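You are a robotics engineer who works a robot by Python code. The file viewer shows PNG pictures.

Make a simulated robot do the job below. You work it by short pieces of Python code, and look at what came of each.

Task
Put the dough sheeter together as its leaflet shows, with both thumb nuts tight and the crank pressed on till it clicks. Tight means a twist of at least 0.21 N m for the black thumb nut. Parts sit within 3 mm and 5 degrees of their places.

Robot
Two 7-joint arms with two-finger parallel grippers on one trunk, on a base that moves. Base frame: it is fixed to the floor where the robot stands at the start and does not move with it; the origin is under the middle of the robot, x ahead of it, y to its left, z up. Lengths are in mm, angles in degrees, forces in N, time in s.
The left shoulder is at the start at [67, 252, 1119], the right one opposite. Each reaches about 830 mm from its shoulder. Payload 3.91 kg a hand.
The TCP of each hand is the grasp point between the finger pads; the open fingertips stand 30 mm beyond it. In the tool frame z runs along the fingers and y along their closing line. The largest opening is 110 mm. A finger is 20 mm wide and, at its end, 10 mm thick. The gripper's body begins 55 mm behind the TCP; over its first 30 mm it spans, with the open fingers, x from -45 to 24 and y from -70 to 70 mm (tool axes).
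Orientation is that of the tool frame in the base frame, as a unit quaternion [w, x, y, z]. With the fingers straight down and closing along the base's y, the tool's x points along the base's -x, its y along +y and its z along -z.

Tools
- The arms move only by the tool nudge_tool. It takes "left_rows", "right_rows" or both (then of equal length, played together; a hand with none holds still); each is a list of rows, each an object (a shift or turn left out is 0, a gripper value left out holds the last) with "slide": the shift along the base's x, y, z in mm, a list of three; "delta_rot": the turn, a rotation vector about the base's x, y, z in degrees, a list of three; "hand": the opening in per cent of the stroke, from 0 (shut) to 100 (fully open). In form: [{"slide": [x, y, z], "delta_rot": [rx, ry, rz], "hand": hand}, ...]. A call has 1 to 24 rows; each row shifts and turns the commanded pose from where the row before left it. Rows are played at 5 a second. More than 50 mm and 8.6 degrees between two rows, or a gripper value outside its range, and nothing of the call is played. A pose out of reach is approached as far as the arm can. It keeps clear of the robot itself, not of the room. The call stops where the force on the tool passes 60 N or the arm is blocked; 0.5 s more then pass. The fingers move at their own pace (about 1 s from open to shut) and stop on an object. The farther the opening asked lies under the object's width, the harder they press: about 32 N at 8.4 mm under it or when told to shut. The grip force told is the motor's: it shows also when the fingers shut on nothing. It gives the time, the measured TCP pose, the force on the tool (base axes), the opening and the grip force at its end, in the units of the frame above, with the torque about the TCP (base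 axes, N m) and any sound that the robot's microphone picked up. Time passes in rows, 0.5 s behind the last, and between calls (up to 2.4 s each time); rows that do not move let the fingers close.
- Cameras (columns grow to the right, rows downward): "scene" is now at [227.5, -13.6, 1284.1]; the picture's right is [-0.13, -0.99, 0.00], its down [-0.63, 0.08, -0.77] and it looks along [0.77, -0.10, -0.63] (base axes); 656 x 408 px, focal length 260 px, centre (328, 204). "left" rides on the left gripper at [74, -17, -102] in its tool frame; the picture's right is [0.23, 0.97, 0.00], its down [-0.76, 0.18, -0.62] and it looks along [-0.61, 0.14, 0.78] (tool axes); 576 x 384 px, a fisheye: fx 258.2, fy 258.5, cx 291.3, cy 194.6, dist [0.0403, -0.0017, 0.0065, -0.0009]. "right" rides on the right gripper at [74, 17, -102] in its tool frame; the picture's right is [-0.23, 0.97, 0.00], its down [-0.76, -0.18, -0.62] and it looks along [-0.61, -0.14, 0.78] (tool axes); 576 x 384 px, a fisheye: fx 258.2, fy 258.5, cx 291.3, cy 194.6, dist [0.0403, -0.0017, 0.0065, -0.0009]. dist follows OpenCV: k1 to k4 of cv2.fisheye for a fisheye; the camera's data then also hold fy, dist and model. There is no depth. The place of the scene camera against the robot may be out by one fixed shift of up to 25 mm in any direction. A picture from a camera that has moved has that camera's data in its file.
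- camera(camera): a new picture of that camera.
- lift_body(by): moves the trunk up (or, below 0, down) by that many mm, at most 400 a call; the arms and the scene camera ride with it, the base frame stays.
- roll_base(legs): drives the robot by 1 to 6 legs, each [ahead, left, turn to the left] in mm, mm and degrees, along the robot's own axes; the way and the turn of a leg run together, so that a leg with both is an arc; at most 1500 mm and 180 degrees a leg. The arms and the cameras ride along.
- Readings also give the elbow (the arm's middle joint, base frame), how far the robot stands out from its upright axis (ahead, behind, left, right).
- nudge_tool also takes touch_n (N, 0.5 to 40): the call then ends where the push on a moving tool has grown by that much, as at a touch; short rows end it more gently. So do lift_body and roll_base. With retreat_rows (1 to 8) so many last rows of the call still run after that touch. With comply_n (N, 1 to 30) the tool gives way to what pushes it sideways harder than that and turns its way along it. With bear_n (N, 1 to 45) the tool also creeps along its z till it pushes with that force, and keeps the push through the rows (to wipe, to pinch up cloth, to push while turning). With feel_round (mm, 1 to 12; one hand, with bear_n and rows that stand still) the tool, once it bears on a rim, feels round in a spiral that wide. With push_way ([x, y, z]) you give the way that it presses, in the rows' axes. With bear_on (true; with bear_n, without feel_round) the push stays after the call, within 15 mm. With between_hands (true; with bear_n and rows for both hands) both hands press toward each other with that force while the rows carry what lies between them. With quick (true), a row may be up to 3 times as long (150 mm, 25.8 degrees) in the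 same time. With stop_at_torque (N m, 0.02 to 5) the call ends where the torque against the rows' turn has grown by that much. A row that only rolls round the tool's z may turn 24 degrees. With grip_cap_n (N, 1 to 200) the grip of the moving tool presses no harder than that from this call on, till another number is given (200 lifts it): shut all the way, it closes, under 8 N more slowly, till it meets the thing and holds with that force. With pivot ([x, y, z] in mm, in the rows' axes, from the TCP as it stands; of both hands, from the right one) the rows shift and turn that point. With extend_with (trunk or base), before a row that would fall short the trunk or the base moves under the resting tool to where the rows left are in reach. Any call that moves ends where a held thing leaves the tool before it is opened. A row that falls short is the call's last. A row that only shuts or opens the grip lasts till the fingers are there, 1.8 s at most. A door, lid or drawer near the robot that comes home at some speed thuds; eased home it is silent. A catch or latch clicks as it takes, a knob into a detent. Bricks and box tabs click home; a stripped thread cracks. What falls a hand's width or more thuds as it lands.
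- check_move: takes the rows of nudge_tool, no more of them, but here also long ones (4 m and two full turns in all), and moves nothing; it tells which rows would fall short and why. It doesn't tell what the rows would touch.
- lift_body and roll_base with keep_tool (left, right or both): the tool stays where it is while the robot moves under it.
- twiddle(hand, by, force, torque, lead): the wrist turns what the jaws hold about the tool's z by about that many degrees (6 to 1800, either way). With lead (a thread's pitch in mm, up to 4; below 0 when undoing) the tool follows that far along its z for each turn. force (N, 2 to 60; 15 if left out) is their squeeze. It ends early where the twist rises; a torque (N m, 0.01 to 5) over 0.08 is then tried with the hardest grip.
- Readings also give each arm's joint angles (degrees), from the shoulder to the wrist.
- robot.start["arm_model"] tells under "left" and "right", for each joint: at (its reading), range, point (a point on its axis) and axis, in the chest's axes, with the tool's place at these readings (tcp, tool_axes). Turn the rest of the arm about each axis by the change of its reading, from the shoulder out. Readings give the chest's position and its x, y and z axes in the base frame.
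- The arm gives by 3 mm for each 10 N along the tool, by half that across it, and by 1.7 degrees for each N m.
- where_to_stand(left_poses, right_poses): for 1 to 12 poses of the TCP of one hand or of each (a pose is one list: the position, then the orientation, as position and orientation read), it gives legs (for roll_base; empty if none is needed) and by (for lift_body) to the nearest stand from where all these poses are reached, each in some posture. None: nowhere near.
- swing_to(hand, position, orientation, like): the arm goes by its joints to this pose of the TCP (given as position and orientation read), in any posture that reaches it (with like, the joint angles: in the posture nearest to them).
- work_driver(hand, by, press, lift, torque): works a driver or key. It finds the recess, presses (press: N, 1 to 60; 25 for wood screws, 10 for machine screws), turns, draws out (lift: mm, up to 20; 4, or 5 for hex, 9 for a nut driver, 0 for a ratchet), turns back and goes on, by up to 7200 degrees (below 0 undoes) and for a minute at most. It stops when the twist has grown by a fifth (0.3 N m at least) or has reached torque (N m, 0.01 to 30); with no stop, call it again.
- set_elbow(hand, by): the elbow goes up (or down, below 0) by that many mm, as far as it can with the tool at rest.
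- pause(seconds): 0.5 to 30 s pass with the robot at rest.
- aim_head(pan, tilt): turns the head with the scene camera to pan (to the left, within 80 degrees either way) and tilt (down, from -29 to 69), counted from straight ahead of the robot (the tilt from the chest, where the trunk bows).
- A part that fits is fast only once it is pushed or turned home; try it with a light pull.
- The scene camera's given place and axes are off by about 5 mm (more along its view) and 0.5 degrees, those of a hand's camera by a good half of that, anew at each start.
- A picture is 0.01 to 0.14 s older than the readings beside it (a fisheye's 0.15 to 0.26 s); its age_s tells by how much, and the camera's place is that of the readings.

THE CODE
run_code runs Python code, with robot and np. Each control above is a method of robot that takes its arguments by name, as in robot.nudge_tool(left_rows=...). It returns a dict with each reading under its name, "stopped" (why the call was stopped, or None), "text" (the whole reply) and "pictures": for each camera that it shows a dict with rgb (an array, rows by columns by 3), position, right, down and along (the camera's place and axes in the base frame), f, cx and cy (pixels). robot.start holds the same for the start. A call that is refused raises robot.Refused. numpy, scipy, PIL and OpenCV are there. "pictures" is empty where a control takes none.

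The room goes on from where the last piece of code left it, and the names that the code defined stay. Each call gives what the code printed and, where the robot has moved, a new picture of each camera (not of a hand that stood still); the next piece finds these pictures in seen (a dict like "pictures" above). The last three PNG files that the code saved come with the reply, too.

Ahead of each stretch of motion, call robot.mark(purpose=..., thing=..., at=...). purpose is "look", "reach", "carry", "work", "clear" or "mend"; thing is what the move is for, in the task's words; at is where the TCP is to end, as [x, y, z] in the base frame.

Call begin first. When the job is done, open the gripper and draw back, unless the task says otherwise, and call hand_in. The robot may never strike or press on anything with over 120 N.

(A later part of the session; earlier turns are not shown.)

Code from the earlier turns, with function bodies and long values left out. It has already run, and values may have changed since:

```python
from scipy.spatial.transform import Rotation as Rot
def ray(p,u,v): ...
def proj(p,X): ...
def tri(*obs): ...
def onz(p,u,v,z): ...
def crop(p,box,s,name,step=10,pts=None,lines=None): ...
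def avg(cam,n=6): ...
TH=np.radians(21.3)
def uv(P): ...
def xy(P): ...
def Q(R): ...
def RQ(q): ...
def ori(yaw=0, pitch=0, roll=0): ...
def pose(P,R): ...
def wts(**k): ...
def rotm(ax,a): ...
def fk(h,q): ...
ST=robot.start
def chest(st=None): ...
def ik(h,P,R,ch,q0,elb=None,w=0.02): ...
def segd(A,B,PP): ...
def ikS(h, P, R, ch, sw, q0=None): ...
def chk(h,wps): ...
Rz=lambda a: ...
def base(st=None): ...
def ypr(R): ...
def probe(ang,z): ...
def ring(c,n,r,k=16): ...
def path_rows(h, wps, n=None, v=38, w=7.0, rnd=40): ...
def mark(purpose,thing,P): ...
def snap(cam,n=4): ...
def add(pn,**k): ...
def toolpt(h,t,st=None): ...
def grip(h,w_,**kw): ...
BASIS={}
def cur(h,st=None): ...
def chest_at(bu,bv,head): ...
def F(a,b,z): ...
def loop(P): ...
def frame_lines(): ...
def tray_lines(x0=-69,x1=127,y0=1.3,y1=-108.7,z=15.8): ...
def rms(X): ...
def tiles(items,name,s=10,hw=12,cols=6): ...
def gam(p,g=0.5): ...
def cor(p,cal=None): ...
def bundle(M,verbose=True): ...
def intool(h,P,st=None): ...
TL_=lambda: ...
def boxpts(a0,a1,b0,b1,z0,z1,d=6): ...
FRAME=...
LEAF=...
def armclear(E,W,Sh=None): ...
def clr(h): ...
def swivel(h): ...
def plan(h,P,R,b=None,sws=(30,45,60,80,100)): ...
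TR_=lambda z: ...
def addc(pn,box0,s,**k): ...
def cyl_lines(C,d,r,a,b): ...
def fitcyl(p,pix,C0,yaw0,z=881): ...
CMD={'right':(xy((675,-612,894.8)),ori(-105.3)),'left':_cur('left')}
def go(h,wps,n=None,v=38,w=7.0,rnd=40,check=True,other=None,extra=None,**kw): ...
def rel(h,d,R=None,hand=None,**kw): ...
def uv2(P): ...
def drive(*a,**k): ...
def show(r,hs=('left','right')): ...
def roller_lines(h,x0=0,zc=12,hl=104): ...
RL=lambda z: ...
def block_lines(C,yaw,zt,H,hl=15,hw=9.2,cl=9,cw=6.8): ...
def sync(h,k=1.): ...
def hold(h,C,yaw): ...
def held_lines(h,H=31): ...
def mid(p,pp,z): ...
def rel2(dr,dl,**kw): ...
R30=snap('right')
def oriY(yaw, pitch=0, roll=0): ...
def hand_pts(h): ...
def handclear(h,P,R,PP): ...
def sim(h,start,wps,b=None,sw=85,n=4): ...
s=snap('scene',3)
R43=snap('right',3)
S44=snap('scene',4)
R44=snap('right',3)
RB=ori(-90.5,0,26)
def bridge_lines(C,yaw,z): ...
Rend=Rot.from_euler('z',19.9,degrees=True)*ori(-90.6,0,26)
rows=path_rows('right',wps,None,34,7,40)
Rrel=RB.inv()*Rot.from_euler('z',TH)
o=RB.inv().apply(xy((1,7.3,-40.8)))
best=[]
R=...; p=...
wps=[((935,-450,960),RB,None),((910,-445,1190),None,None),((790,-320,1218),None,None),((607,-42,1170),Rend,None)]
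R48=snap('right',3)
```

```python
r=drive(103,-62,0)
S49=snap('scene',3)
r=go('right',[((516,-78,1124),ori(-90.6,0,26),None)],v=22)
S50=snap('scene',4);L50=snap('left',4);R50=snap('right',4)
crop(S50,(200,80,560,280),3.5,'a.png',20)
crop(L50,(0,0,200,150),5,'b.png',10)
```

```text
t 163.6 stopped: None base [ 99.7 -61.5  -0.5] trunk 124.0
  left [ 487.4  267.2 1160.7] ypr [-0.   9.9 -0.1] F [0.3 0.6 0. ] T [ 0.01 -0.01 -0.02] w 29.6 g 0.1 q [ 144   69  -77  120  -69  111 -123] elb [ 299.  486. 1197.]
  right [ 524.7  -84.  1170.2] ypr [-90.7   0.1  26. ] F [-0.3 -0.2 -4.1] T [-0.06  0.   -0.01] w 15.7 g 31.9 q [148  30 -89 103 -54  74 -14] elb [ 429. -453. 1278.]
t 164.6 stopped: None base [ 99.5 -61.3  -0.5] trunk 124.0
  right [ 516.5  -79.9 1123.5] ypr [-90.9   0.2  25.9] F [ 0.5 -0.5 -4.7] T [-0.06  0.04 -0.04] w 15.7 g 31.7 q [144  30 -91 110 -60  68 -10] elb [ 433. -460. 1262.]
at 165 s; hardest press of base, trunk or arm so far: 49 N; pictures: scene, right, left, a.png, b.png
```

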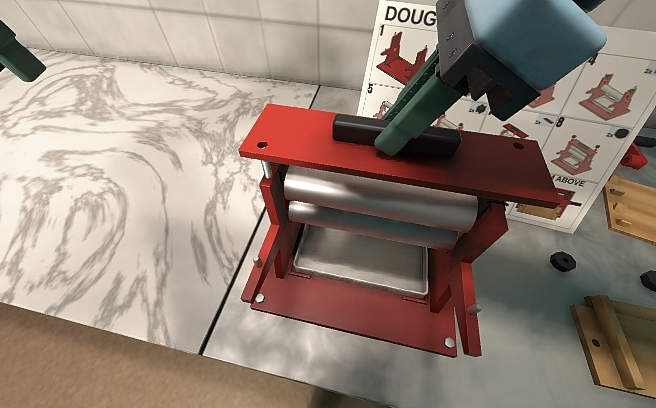

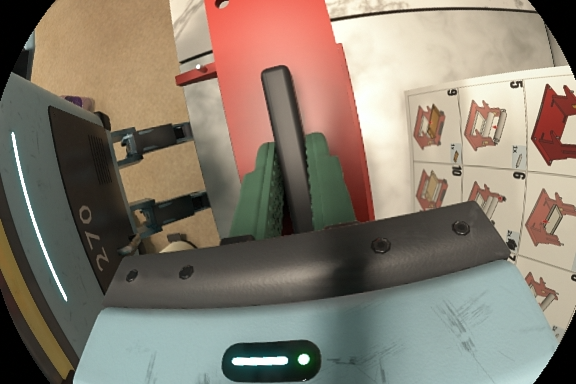

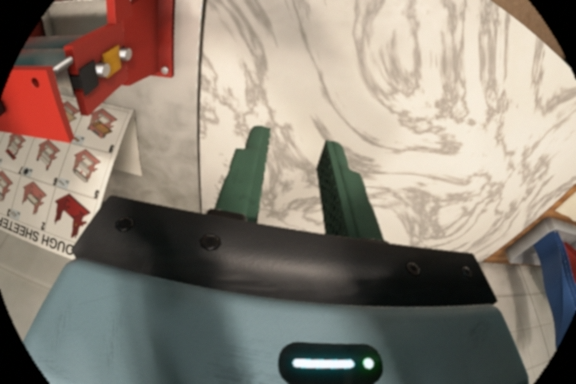

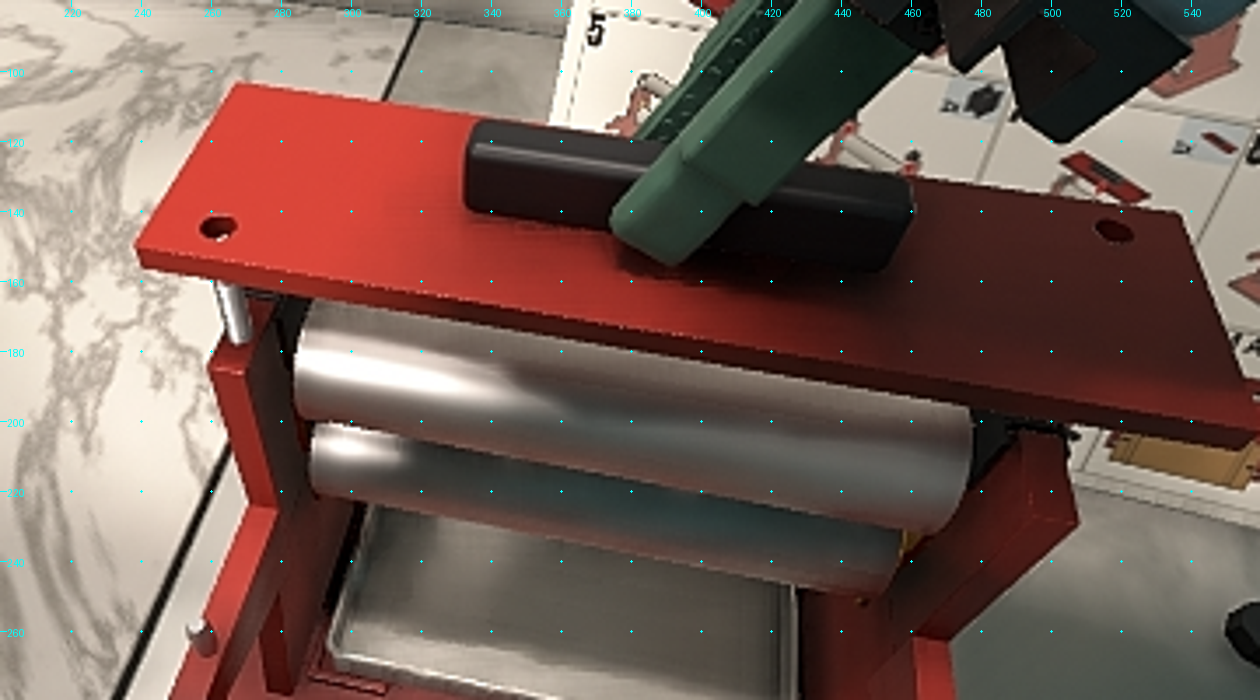

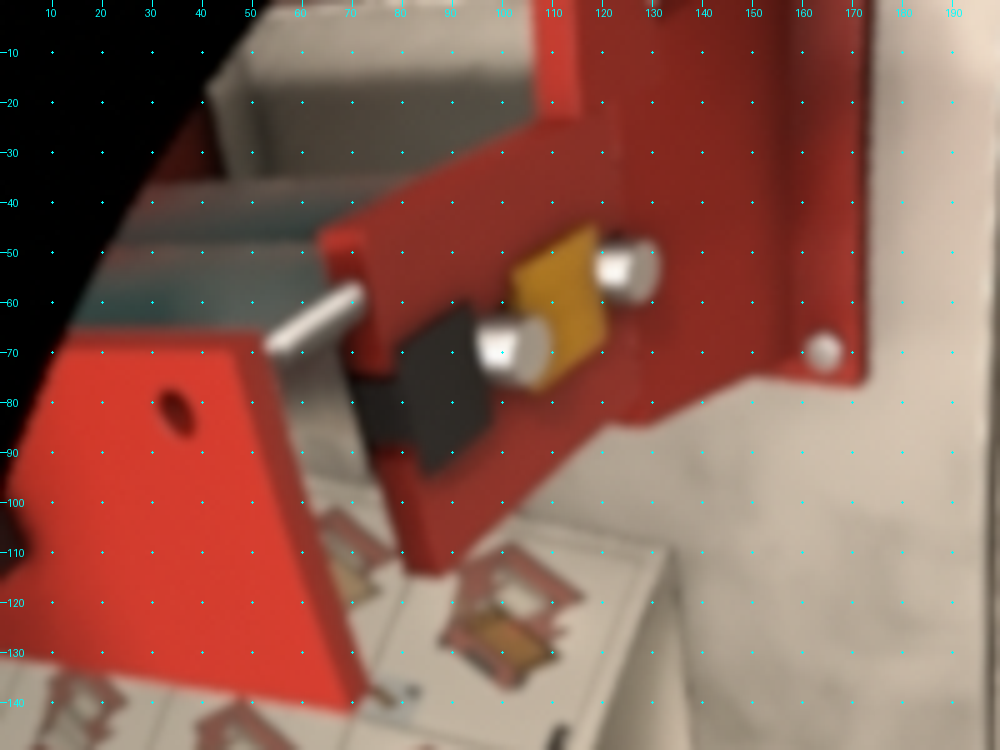

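```python
from PIL import Image
def multi(items,name,cols=2):
    ims=[]
    for it in items:
        crop(it[0],it[1],it[2],'/tmp/t_.jpg' if False else name,it[3] if len(it)>3 else 10);ims.append(Image.open(name).copy())
    W=max(i.width for i in ims);H=max(i.height for i in ims);rows=(len(ims)+cols-1)//cols
    o=Image.new('RGB',(W*cols,H*rows))
    for k,i in enumerate(ims): o.paste(i,((k%cols)*W,(k//cols)*H))
    o.save(name)
multi([(S50,(230,130,290,190),10),(S50,(500,130,560,190),10),(S49,(230,130,290,190),10),(S49,(470,140,530,200),10)],'a.png')
crop(S49,(200,0,580,280),3,'b.png',20)
```

```text
at 165 s; hardest press of base, trunk or arm so far: 49 N; pictures: a.png, b.png
```

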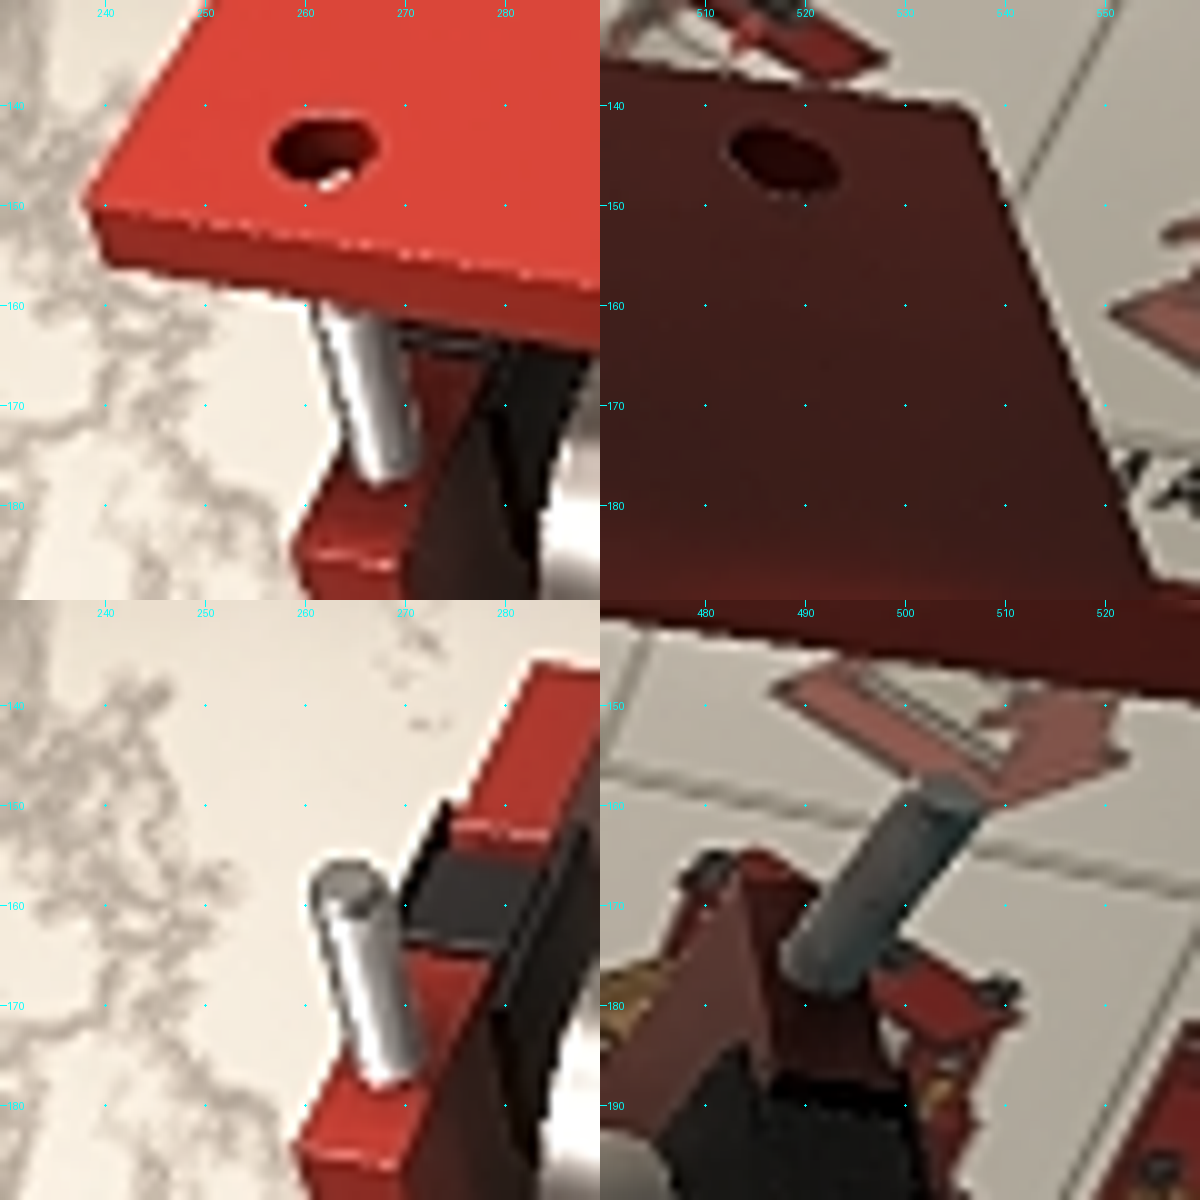

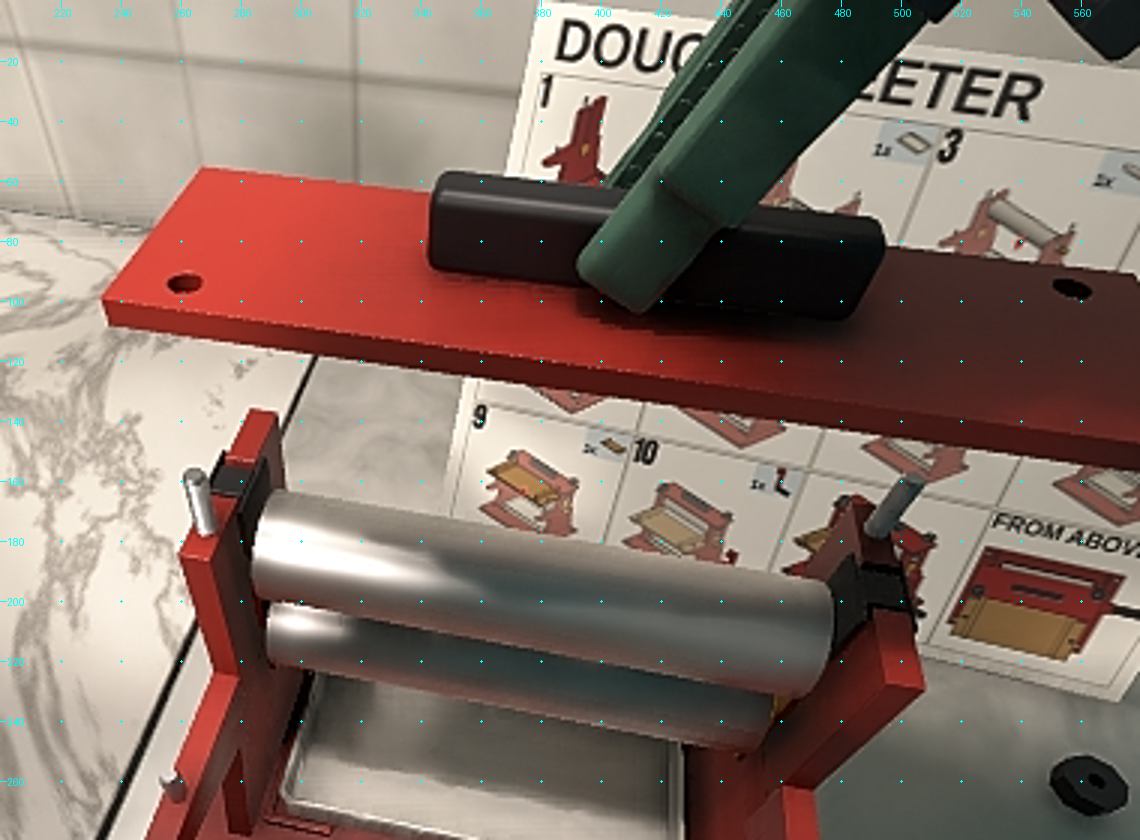

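```python
c=cor(S50);c9=cor(S49);cl=cor(L50)
def T_(*a):
    o=tri(*a);return uv(o[0] if isinstance(o,tuple) else o).round(1),(o[1] if isinstance(o,tuple) else '')
print('stud L top',T_((c9,264.2,158.2),(cl,53.5,69)),'base',T_((c9,268,175.6),(cl,70.5,58.3)))
print('hole L',T_((c,262,144.7),(cl,35,82.2)),'FL top',T_((c,237.8,150),(cl,45.8,69.7)),'FL bot',T_((c,239.6,155.8),(cl,51.8,66.2)),'BL top',T_((c,267.3,103.3),(cl,69,142.7)))
for n,cc,px,z in [('studL top',c9,(264.2,158.2),1073),('studL base',c9,(268,175.6),1048),('studR top',c9,(503.8,159.5),1073),('studR base',c9,(492,176),1048)]: print(n,uv(onz(cc,*px,z)).round(1))
for z in (1089,1090,1091,1092):
    a,b=uv(onz(c,262,144.7,z)),uv(onz(c,517.9,145.5,z));print(z,a.round(1),b.round(1),np.linalg.norm(a-b).round(1), uv(onz(c,237.8,150,z)).round(1),uv(onz(c,267.3,103.3,z)).round(1),uv(onz(c,536.7,140,z)).round(1))
# heights from the two bridge positions
d=xy(np.array([524.7,-84,1170.2])-[516.5,-79.9,1123.5])
c9b=dict(c9);c9b['position']=np.array(c9['position'])-d
print(T_((c,262,144.7),(c9b,260.8,94)),T_((c,517.9,145.5),(c9b,556.7,95.8)))
```

```text
stud L top (array([ 493. ,   45.7, 1072. ]), [1.0, 1.0]) base (array([ 493. ,   46.3, 1047.3]), [0.7, 0.7])
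hole L (array([ 493. ,   42.6, 1092.6]), [1.2, 1.2]) FL top (array([ 481.4,   61.3, 1092.4]), [1.0, 1.0]) FL bot (array([ 481.6,   61.7, 1085.2]), [1.1, 1.1]) BL top (array([ 556.9,   60.2, 1092.9]), [1.6, 1.6])
studL top [ 493.4   45.4 1073. ]
studL base [ 493.3   46.  1048. ]
studR top [ 543.  -186.6 1073. ]
studR base [ 544.1 -188.  1048. ]
1089 [ 495.    44.5 1089. ] [ 546.3 -191.9 1089. ] 241.9 [ 483.4   63.5 1089. ] [ 559.8   62.3 1089. ] [ 558.9 -211.7 1089. ]
1090 [ 494.    43.9 1090. ] [ 544.9 -191.  1090. ] 240.4 [ 482.4   62.8 1090. ] [ 558.4   61.7 1090. ] [ 557.4 -210.7 1090. ]
1091 [ 492.9   43.3 1091. ] [ 543.6 -190.1 1091. ] 238.8 [ 481.3   62.1 1091. ] [ 556.9   61.  1091. ] [ 556.  -209.7 1091. ]
1092 [ 491.8   42.8 1092. ] [ 542.3 -189.3 1092. ] 237.5 [ 480.4   61.4 1092. ] [ 555.4   60.3 1092. ] [ 554.6 -208.7 1092. ]
(array([ 495.5,   44.4, 1088.6]), [0.3, 0.3]) (array([ 544.8, -191.3, 1090. ]), [0.4, 0.4])
at 165 s; hardest press of base, trunk or arm so far: 49 N; pictures: none, as the robot has not moved
```

```python
P0=uv2(CMD['right'][0]);print(P0)
r=go('right',[(P0+[0.6,2.3,-6],None,None),(P0+[0.6,2.3,-38],None,None)],v=5,rnd=1,touch_n=7)
S51=snap('scene',4);L51=snap('left',4)
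multi([(S51,(230,135,290,195),10),(S51,(475,140,535,200),10)],'a.png')
crop(L51,(0,0,200,150),5,'b.png',10)
```

```text
[ 516.  -78. 1124.]
t 166.8 stopped: None base [ 99.5 -61.3  -0.5] trunk 124.0
  right [ 516.4  -77.7 1089.4] ypr [-90.9   0.4  26.2] F [-0.9 -0.5  2.5] T [0.04 0.02 0.01] w 15.7 g 32.3 q [142  30 -94 112 -63  64 -10] elb [ 440. -460. 1248.]
at 167 s; hardest press of base, trunk or arm so far: 49 N; pictures: scene, right, a.png, b.png
```

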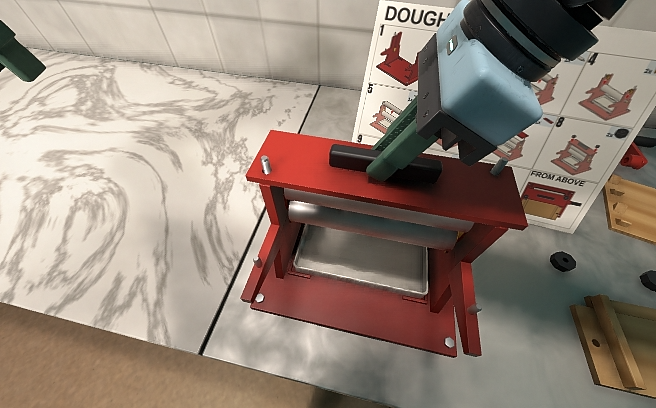

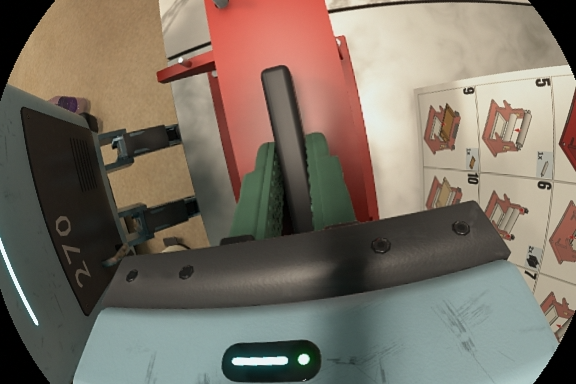

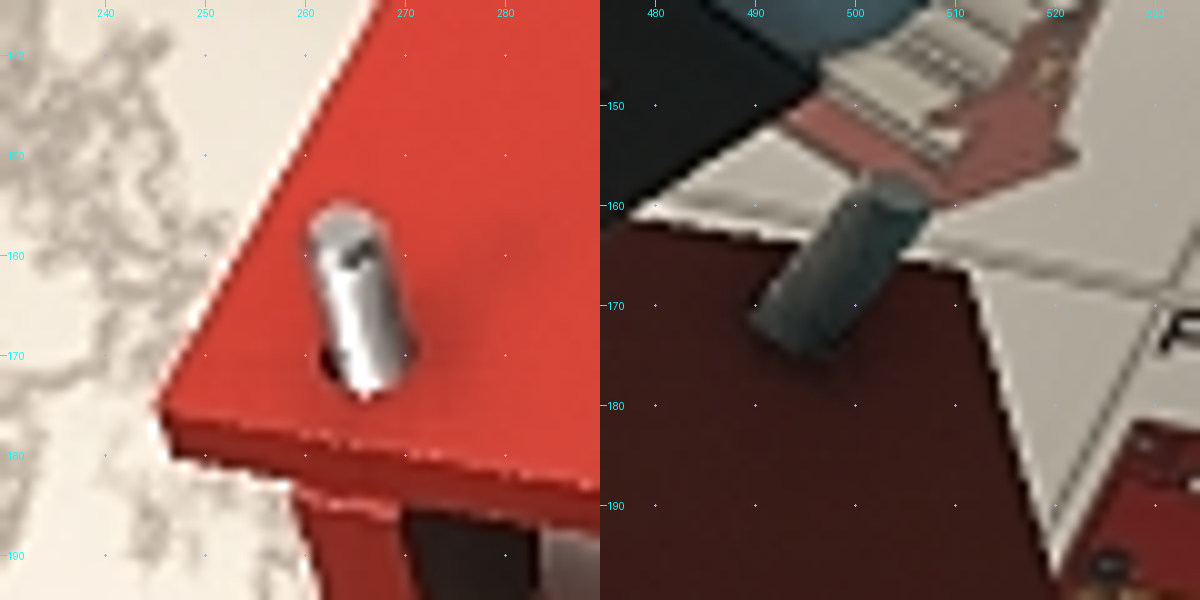

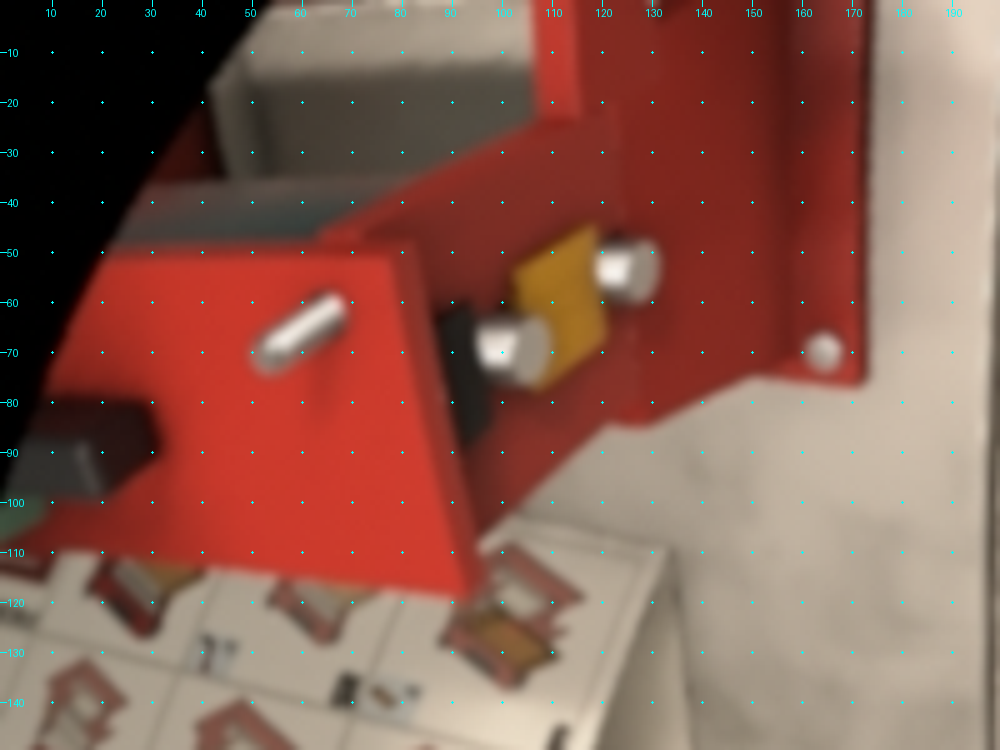

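```python
def G(p,g=0.55):
    q=dict(p);q['rgb']=gam(p,g);return q
multi([(G(R44),(268,100,298,130),14,5),(G(R44),(270,171,300,201),14,5),(G(R43),(158,170,188,200),14,5),(G(R43),(98,183,128,213),14,5),(G(R30),(79,127,119,167),10.5,5),(G(S51),(547,246,579,278),13,5)],'a.png',3)
multi([(G(s),(535,345,580,385),10,5),(G(S44),(580,255,620,290),11,5)],'b.png',2)
crop(s,(540,180,656,290),8,'c.png',20)
```

```text
at 167 s; hardest press of base, trunk or arm so far: 49 N; pictures: a.png, b.png, c.png
```

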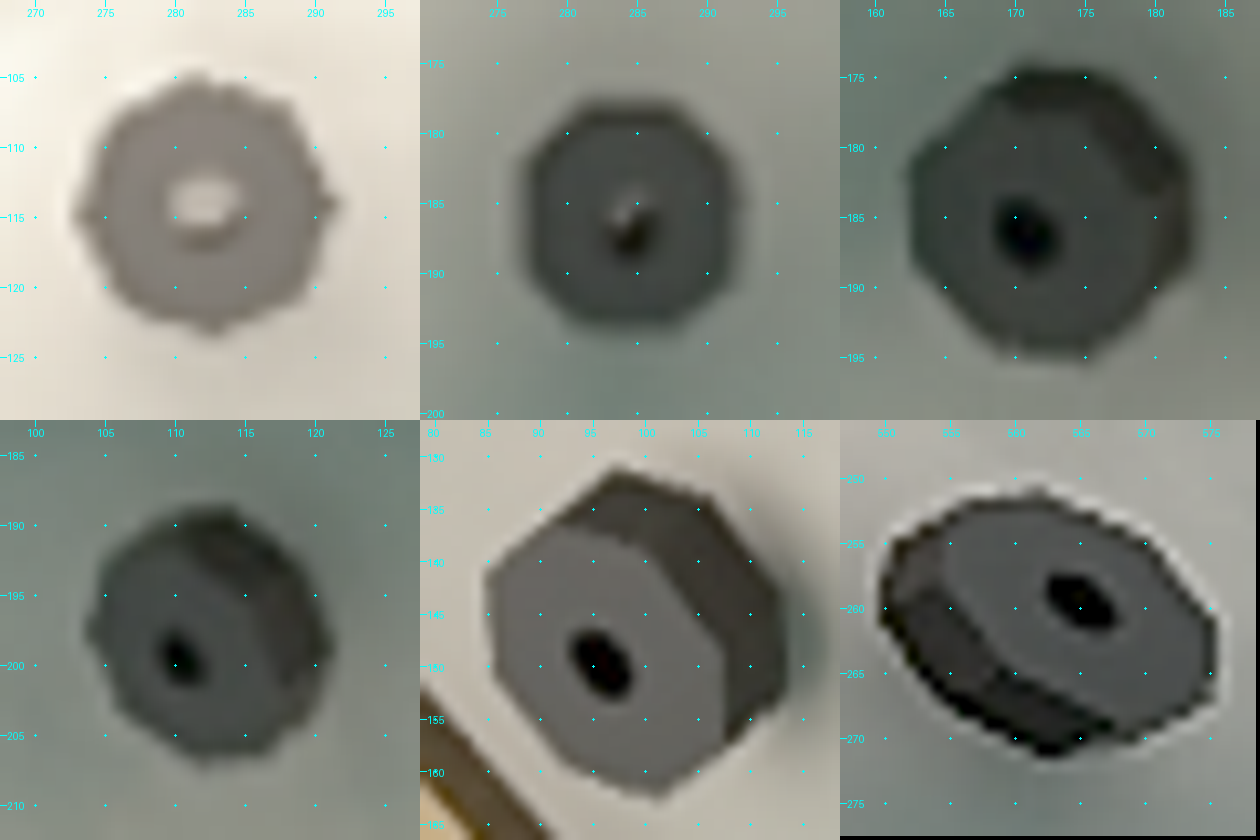

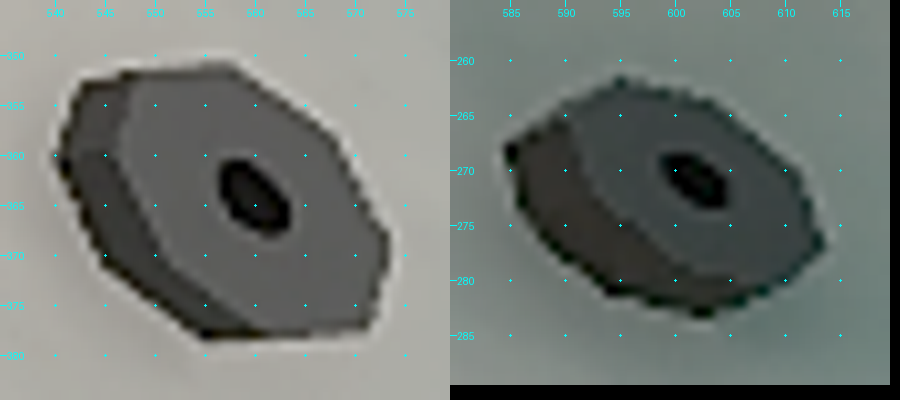

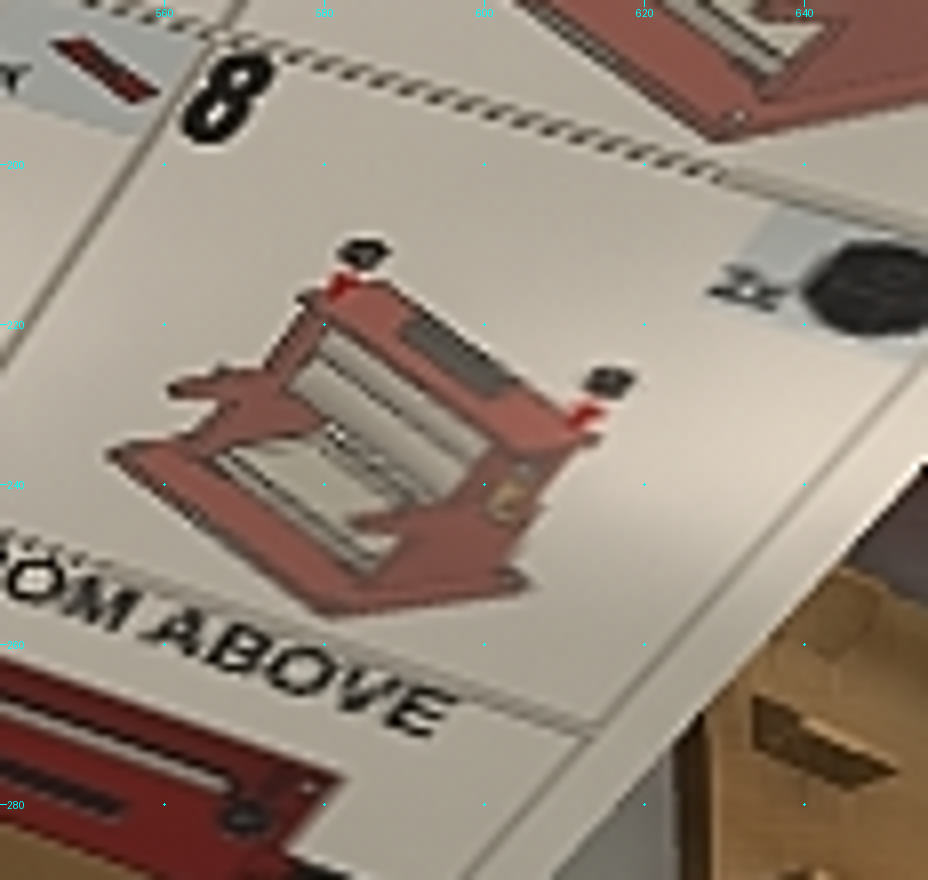

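```python
S39=s
print(T_((cor(R44),282.2,114.7),(cor(R43),170.8,186.1),(cor(S51),565,259.5),(cor(S39),560,364.3)))
print(T_((cor(R44),284.5,186.7),(cor(R43),110.3,199.6),(cor(R30),95.8,149.8),(cor(S44),601.7,270.8)))
def octo(p,ctr,pts,z):
    C=uv(onz(cor(p),*ctr,z));o=[]
    for q in pts:
        d=uv(onz(cor(p),*q,z))-C;o.append((round(float(np.hypot(*d[:2])),1),round(float(np.degrees(np.arctan2(d[1],d[0]))%45),1)))
    print(C.round(1),o)
octo(R44,(282.2,114.5),[(291.7,114),(272.8,115),(281.5,105),(282.7,123.5)],864)
octo(S39,(560,364.3),[(557.5,350.7),(568,358.3),(573.7,369),(571.5,377.5),(551,370.3),(546,359)],864)
octo(R30,(95.8,149.8),[(84.7,141.5),(91.5,136),(100.5,138.7),(107.5,148.5),(107.5,157.5),(101.3,162.5),(86,151)],864)
print('bottom',uv(onz(cor(R30),97.3,130.8,850.5)).round(1),uv(onz(cor(R30),91.5,136,864)).round(1),uv(onz(cor(R30),106.3,133.7,850.5)).round(1),uv(onz(cor(R30),100.5,138.7,864)).round(1))
for P in ((573,-394,883),(568,-526,883),(493.5,46,1106),(543,-187,1106)):
    for yw in (-90,-45,0):
        plan('right',P,ori(yw),sws=(85,)); print('   yaw',yw,handclear('right',P,ori(yw),LEAF),handclear('right',P,ori(yw),FRAME))
```

```text
(array([ 571.9, -394.3,  868.1]), [0.2, 1.7, 1.0, 0.9])
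(array([ 566.9, -526.3,  867.2]), [1.2, 2.1, 2.2, 1.2])
[ 572.1 -394.8  864. ] [(16.1, 43.6), (16.0, 42.9), (16.4, 0.0), (15.5, 43.5)]
[ 573.9 -396.6  864. ] [(16.1, 0.7), (15.6, 44.0), (15.7, 44.6), (15.7, 45.0), (16.3, 41.5), (16.2, 41.8)]
[ 566.1 -525.2  864. ] [(15.6, 17.5), (16.2, 11.6), (17.1, 16.0), (16.7, 17.5), (15.7, 21.7), (15.7, 18.1), (15.0, 17.6)]
bottom [ 572.6 -511.1  850.5] [ 575.  -511.7  864. ] [ 580.1 -520.4  850.5] [ 582.5 -520.5  864. ]
right (573, -394, 883) sw 85 [116  62 -98 109 -94  82 -43] d 422 E [ 343. -594. 1118.] {'frame': 151, 'leaf': 113, 'wall': 84} 
   yaw -90 30 99
right (573, -394, 883) sw 85 [116  62 -98 109 -94  82 -88] d 422 E [ 343. -594. 1118.] {'frame': 151, 'leaf': 113, 'wall': 84} 
   yaw -45 36 106
right (573, -394, 883) sw 85 [ 116   62  -98  109  -94   82 -133] d 422 E [ 343. -594. 1118.] {'frame': 151, 'leaf': 113, 'wall': 84} 
   yaw 0 52 141
right (568, -526, 883) sw 85 [114  74 -95  99 -92  82 -65] d 461 E [ 279. -626. 1117.] {'frame': 282, 'leaf': 133, 'wall': 52} 
   yaw -90 80 231
right (568, -526, 883) sw 85 [ 114   74  -95   99  -92   82 -110] d 461 E [ 279. -626. 1117.] {'frame': 282, 'leaf': 133, 'wall': 52} 
   yaw -45 77 238
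right (568, -526, 883) sw 85 [ 114   74  -95   99  -92   82 -155] d 461 E [ 279. -626. 1117.] {'frame': 282, 'leaf': 133, 'wall': 52} 
   yaw 0 81 273
right (493.5, 46, 1106) sw 85 [135  -5 -79  84 -73 100   2] d 517 E [ 475. -256. 1232.] {'frame': 104, 'leaf': 265, 'wall': 422} 
   yaw -90 249 2
right (493.5, 46, 1106) sw 85 [135  -5 -79  84 -73 100 -43] d 517 E [ 475. -256. 1232.] {'frame': 104, 'leaf': 265, 'wall': 422} 
   yaw -45 260 2
right (493.5, 46, 1106) sw 85 [135  -5 -79  84 -73 100 -88] d 517 E [ 475. -256. 1232.] {'frame': 104, 'leaf': 265, 'wall': 422} 
   yaw 0 266 2
right (543, -187, 1106) sw 85 [139  33 -87 106 -68  99 -15] d 435 E [ 436. -470. 1238.] {'frame': 156, 'leaf': 268, 'wall': 208} 
   yaw -90 181 2
right (543, -187, 1106) sw 85 [139  33 -87 106 -68  99 -60] d 435 E [ 436. -470. 1238.] {'frame': 156, 'leaf': 268, 'wall': 208} 
   yaw -45 187 2
right (543, -187, 1106) sw 85 [ 139   33  -87  106  -68   99 -105] d 435 E [ 436. -470. 1238.] {'frame': 156, 'leaf': 268, 'wall': 208} 
   yaw 0 200 2
at 167 s; hardest press of base, trunk or arm so far: 49 N; pictures: none, as the robot has not moved
```

```python
mark('clear','bridge',(518,-100,1137))
grip('right',36)
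P0=uv2(CMD['right'][0])
r=go('right',[(P0+[1,-20,46],None,42)],v=25)
mark('reach','thumb nut',(572.5,-394.3,883.5))
RN1=ori(-23.5)
r=go('right',[((540,-250,1145),ori(-60,0,12),None),((568,-385,1080),ori(-30,0,0),None),((572.5,-394.3,925),RN1,52)],v=36)
print(clr('right'))
R52=snap('right',4);S52=snap('scene',4)
def nut_lines(C,yaw,zt,H=16):
    P=lambda r_,a,z:xy((C[0]+r_*np.cos(np.radians(a)),C[1]+r_*np.sin(np.radians(a)),z))
    return loop([P(16,yaw+45*k,zt) for k in range(8)])+loop([P(4.3,30*k,zt) for k in range(12)])
crop(G(R52),(220,80,380,220),6,'a.png',10,lines=nut_lines((572.5,-394.3),-1,867))
```

```text
t 168.2 stopped: None base [ 99.5 -61.3  -0.5] trunk 124.0
  right [ 516.5  -77.5 1089.6] ypr [-90.9   0.4  26.2] F [ 0.3 -0.6 -0.3] T [ 0.02  0.03 -0.01] w 35.8 g 0.0 q [142  30 -94 112 -63  64 -10] elb [ 441. -458. 1246.]
  !! left_mean force: [-0.06, 0.1, 0.05]
  !! right_mean force: [-0.16, 0.12, -1.37]
t 169.5 stopped: None base [ 99.5 -61.3  -0.5] trunk 124.0
  right [ 517.8  -95.8 1132.2] ypr [-90.9   0.4  26.2] F [-0.3  0.8  0.2] T [-0.01  0.01 -0.01] w 41.7 g 0.0 q [145  33 -90 110 -58  70 -12] elb [ 427. -468. 1260.]
t 173.0 stopped: None base [ 99.5 -61.3  -0.5] trunk 124.0
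  right [ 572.3 -395.4  924.5] ypr [-23.8  -0.1   0. ] F [0.2 0.6 0.1] T [-0.   -0.01  0.  ] w 51.7 g 0.1 q [ 124   63  -99  110  -89   85 -110] elb [ 341. -596. 1140.]
{'frame': 157, 'leaf': 134, 'wall': 82}
at 173 s; hardest press of base, trunk or arm so far: 49 N; pictures: scene, right, a.png
```

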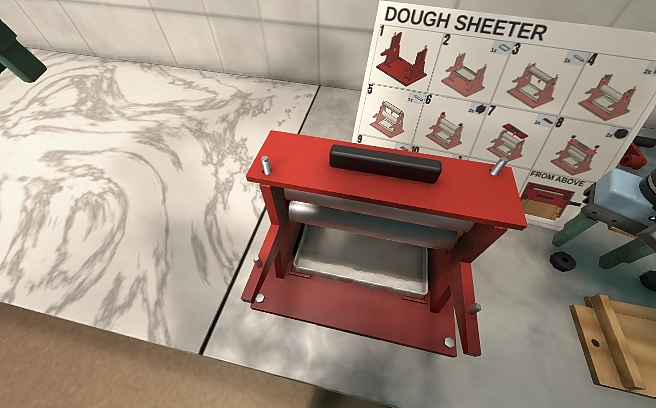

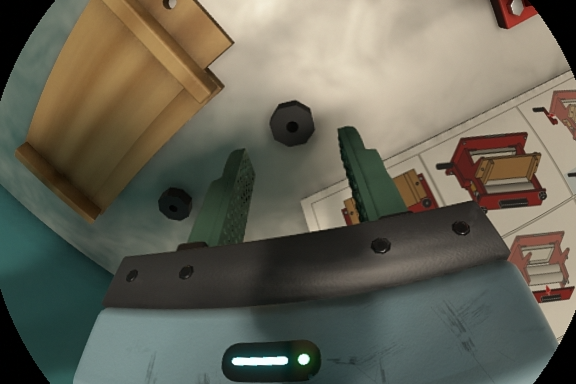

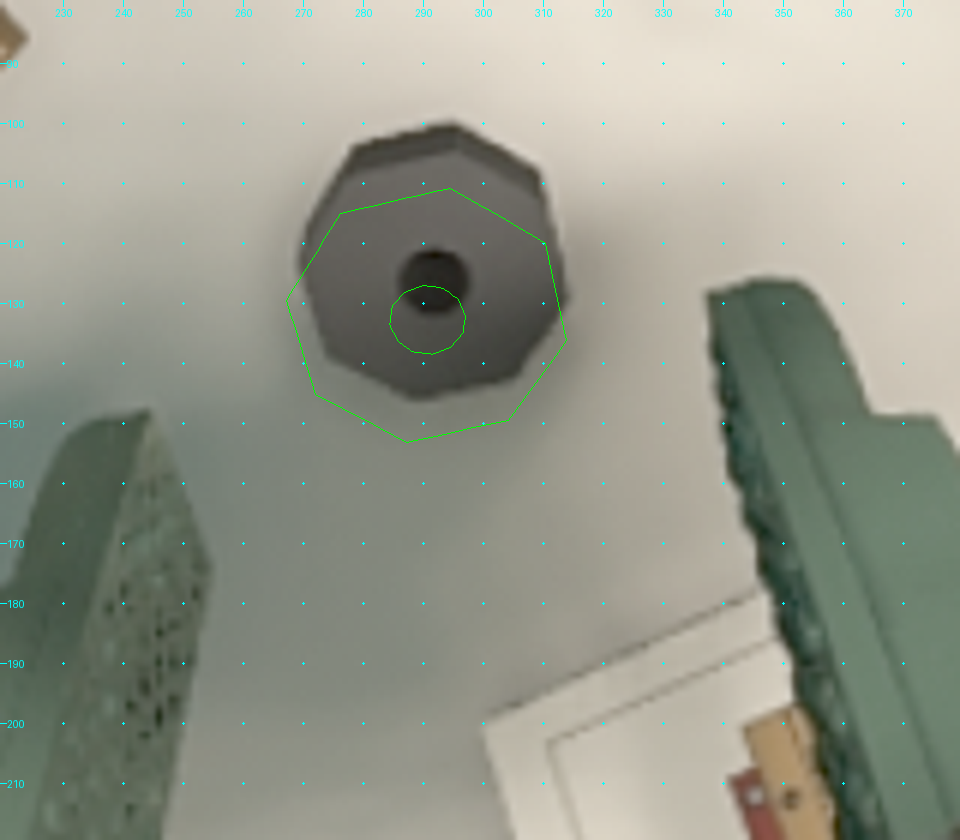

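```python
c=cor(R52)
for z in (862,864,866,868): print(z,uv(onz(c,291.8,126.3,z)).round(1),uv(onz(c,295,104.5,z)).round(1),uv(onz(c,278,108.3,z)).round(1),'raw',uv(onz(R52,291.8,126.3,z)).round(1), 'tool',intool('right',onz(c,291.8,126.3,z)).round(1))
print(uv(onz(c,295,99.7,850.5)).round(1),uv(onz(c,278.5,103.5,850.5)).round(1))
print(T_((c,291.8,126.3),(cor(S51),565,259.5)))
# finger tips seen by the scene camera
w=ST['right_gripper_width']/2
L=[]
for sg in (1,-1): L+=loop([toolpt('right',(a,sg*b,30)) for a,b in ((-10,w),(10,w),(10,w+10),(-10,w+10))])+[(toolpt('right',(10,sg*w,30)),toolpt('right',(10,sg*w,0)))]
crop(G(S52),(535,210,635,290),10,'a.png',10,lines=L+nut_lines((572.5,-394.3),-1,867))
crop(G(R52),(200,100,380,220),6,'b.png',10,lines=L)
```

```text
862 [ 568.8 -393.9  862. ] [ 557.4 -382.7  862. ] [ 552.7 -393.2  862. ] raw [ 570.8 -392.1  862. ] tool [ 3.7 -0.1 62.5]
864 [ 568.  -393.4  864. ] [ 556.9 -382.3  864. ] [ 552.3 -392.7  864. ] raw [ 570.1 -391.6  864. ] tool [ 4.6  0.1 60.5]
866 [ 567.4 -392.8  866. ] [ 556.3 -382.   866. ] [ 551.7 -392.2  866. ] raw [ 569.4 -391.1  866. ] tool [ 5.4  0.4 58.5]
868 [ 566.6 -392.3  868. ] [ 555.8 -381.5  868. ] [ 551.2 -391.7  868. ] raw [ 568.7 -390.6  868. ] tool [ 6.3  0.5 56.5]
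[ 557.8 -382.8  850.5] [ 553.1 -393.7  850.5]
(array([ 567.4, -390.3,  872.4]), [2.4, 2.4])
at 173 s; hardest press of base, trunk or arm so far: 49 N; pictures: a.png, b.png
```

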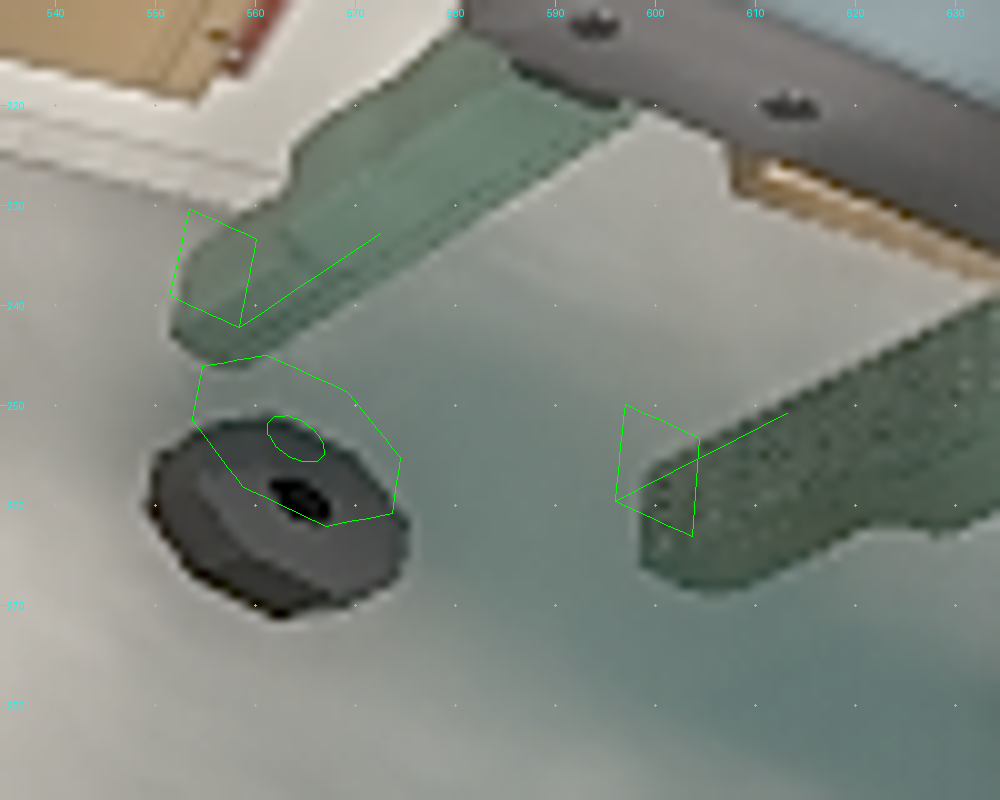

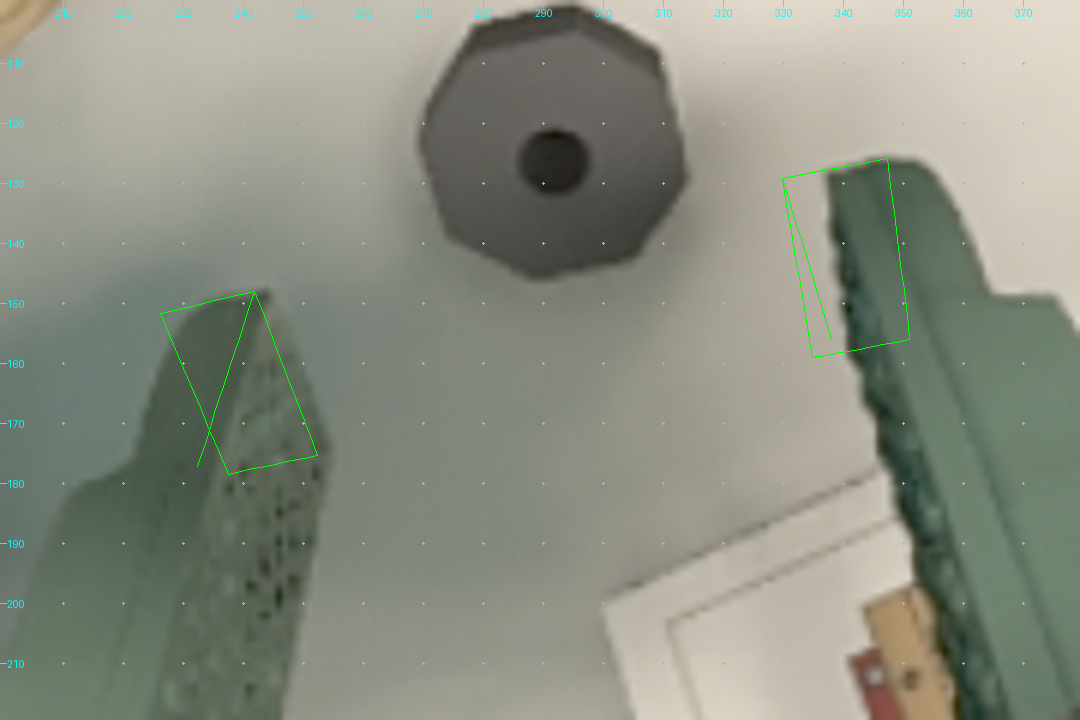

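```python
r=go('right',[((568.3,-395.5,883.0),None,42)],v=16)
R53=snap('right',4)
def tips(h):
    w=ST[h+'_gripper_width']/2;L=[]
    for sg in (1,-1): L+=loop([toolpt(h,(a,sg*b,30)) for a,b in ((-10,w),(10,w),(10,w+10),(-10,w+10))])
    return L
def nut_tool(h,zt,x=0,y=0):
    P=lambda r_,a:toolpt(h,(x+r_*np.cos(np.radians(a)),y+r_*np.sin(np.radians(a)),zt))
    return loop([P(16,22.5+45*k) for k in range(8)])+loop([P(4.3,30*k) for k in range(12)])
crop(G(R53),(220,100,380,220),6,'a.png',10,lines=tips('right')+nut_tool('right',21,0,2.5))
```

```text
t 174.2 stopped: None base [ 99.5 -61.3  -0.5] trunk 124.0
  right [ 568.8 -395.5  883.2] ypr [-23.5  -0.    0. ] F [-0.7  0.4 -0.4] T [-0.01 -0.03  0.  ] w 41.7 g 0.1 q [ 119   63 -101  110  -93   80 -110] elb [ 336. -598. 1124.]
at 174 s; hardest press of base, trunk or arm so far: 49 N; pictures: scene, right, a.png
```

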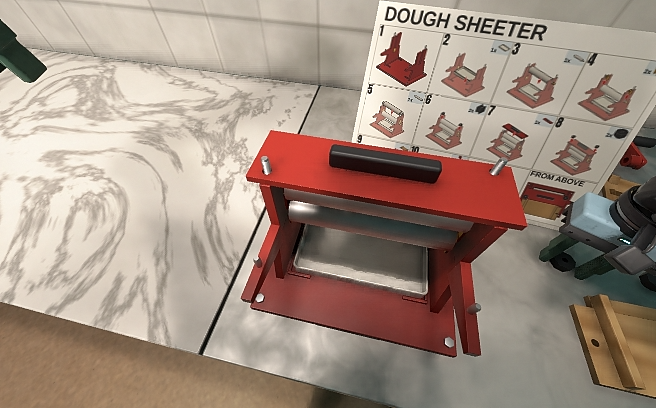

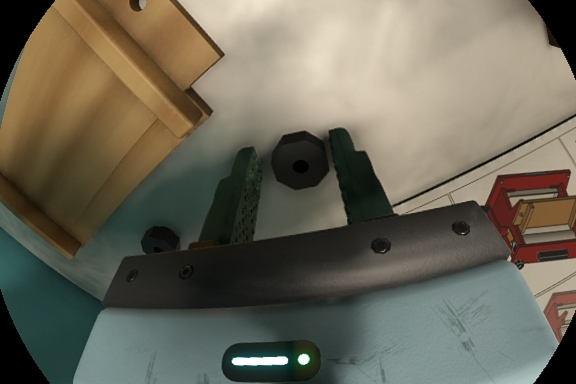

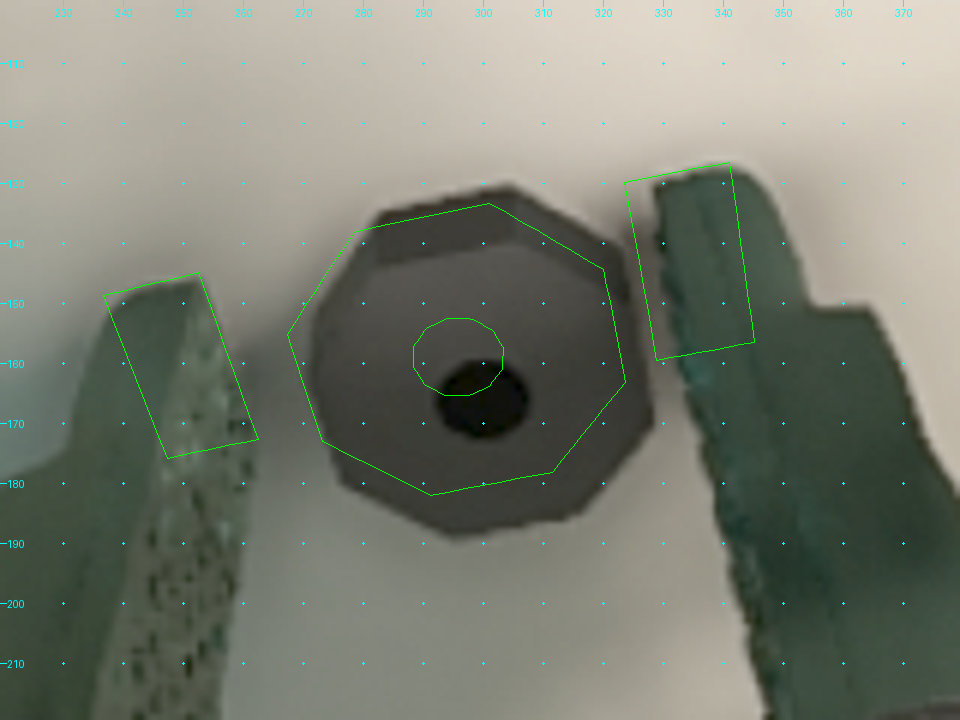

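```python
S53=snap('scene',4)
def toolpose(p):
    sg=1 if p['cam']=='right' else -1
    M=np.stack([[-0.23*sg,0.97,0],[-0.76,-0.18*sg,-0.62],[-0.61,-0.14*sg,0.78]],1);U,_,Vt=np.linalg.svd(M);M=U@Vt
    Rm=np.stack([p['right'],p['down'],p['along']],1);U,_,Vt=np.linalg.svd(Rm);Rm=U@Vt
    Rt=Rm@M.T;return np.array(p['position'])-Rt@[74,17*sg,-102],Rt
for p in (R52,R53,seen['right']):
    P,Rt=toolpose(dict(p,cam='right'));print(uv(P).round(1),ypr(Rot.from_matrix(Rt)),p.get('age_s'))
c=cor(R53)
for z in (858,862,866,870): print(z,uv(onz(c,299.8,165.8,z)).round(1),uv(onz(c,304.3,140,z)).round(1),uv(onz(c,281.5,144.5,z)).round(1))
print(uv(onz(c,304,130,850.5)).round(1),uv(onz(c,282.8,134.7,850.5)).round(1))
print(T_((c,299.8,165.8),(cor(R52),291.8,126.3)))
multi([(G(S52),(535,230,605,290),8),(G(S53),(535,230,605,290),8)],'a.png')
multi([(R52,(130,0,260,110),5),(R53,(110,0,240,140),5)],'b.png')
```

```text
[ 574.2 -394.9  924.9] [-23.8  -0.1   0. ] 0.202
[ 570.1 -396.4  884.4] [-23.4  -0.1  -0. ] 0.202
[ 570.1 -396.4  884.4] [-23.4  -0.1  -0. ] 0.202
858 [ 574.7 -397.2  858. ] [ 562.4 -385.4  858. ] [ 557.2 -397.1  858. ]
862 [ 572.5 -395.8  862. ] [ 560.7 -384.4  862. ] [ 555.6 -395.8  862. ]
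866 [ 570.4 -394.4  866. ] [ 558.9 -383.4  866. ] [ 554.  -394.4  866. ]
870 [ 568.2 -393.1  870. ] [ 557.1 -382.4  870. ] [ 552.4 -393.   870. ]
[ 560.4 -383.8  850.5] [ 555.6 -395.2  850.5]
(array([ 561.3, -388.4,  883.1]), [0.1, 0.1])
at 174 s; hardest press of base, trunk or arm so far: 49 N; pictures: a.png, b.png
```

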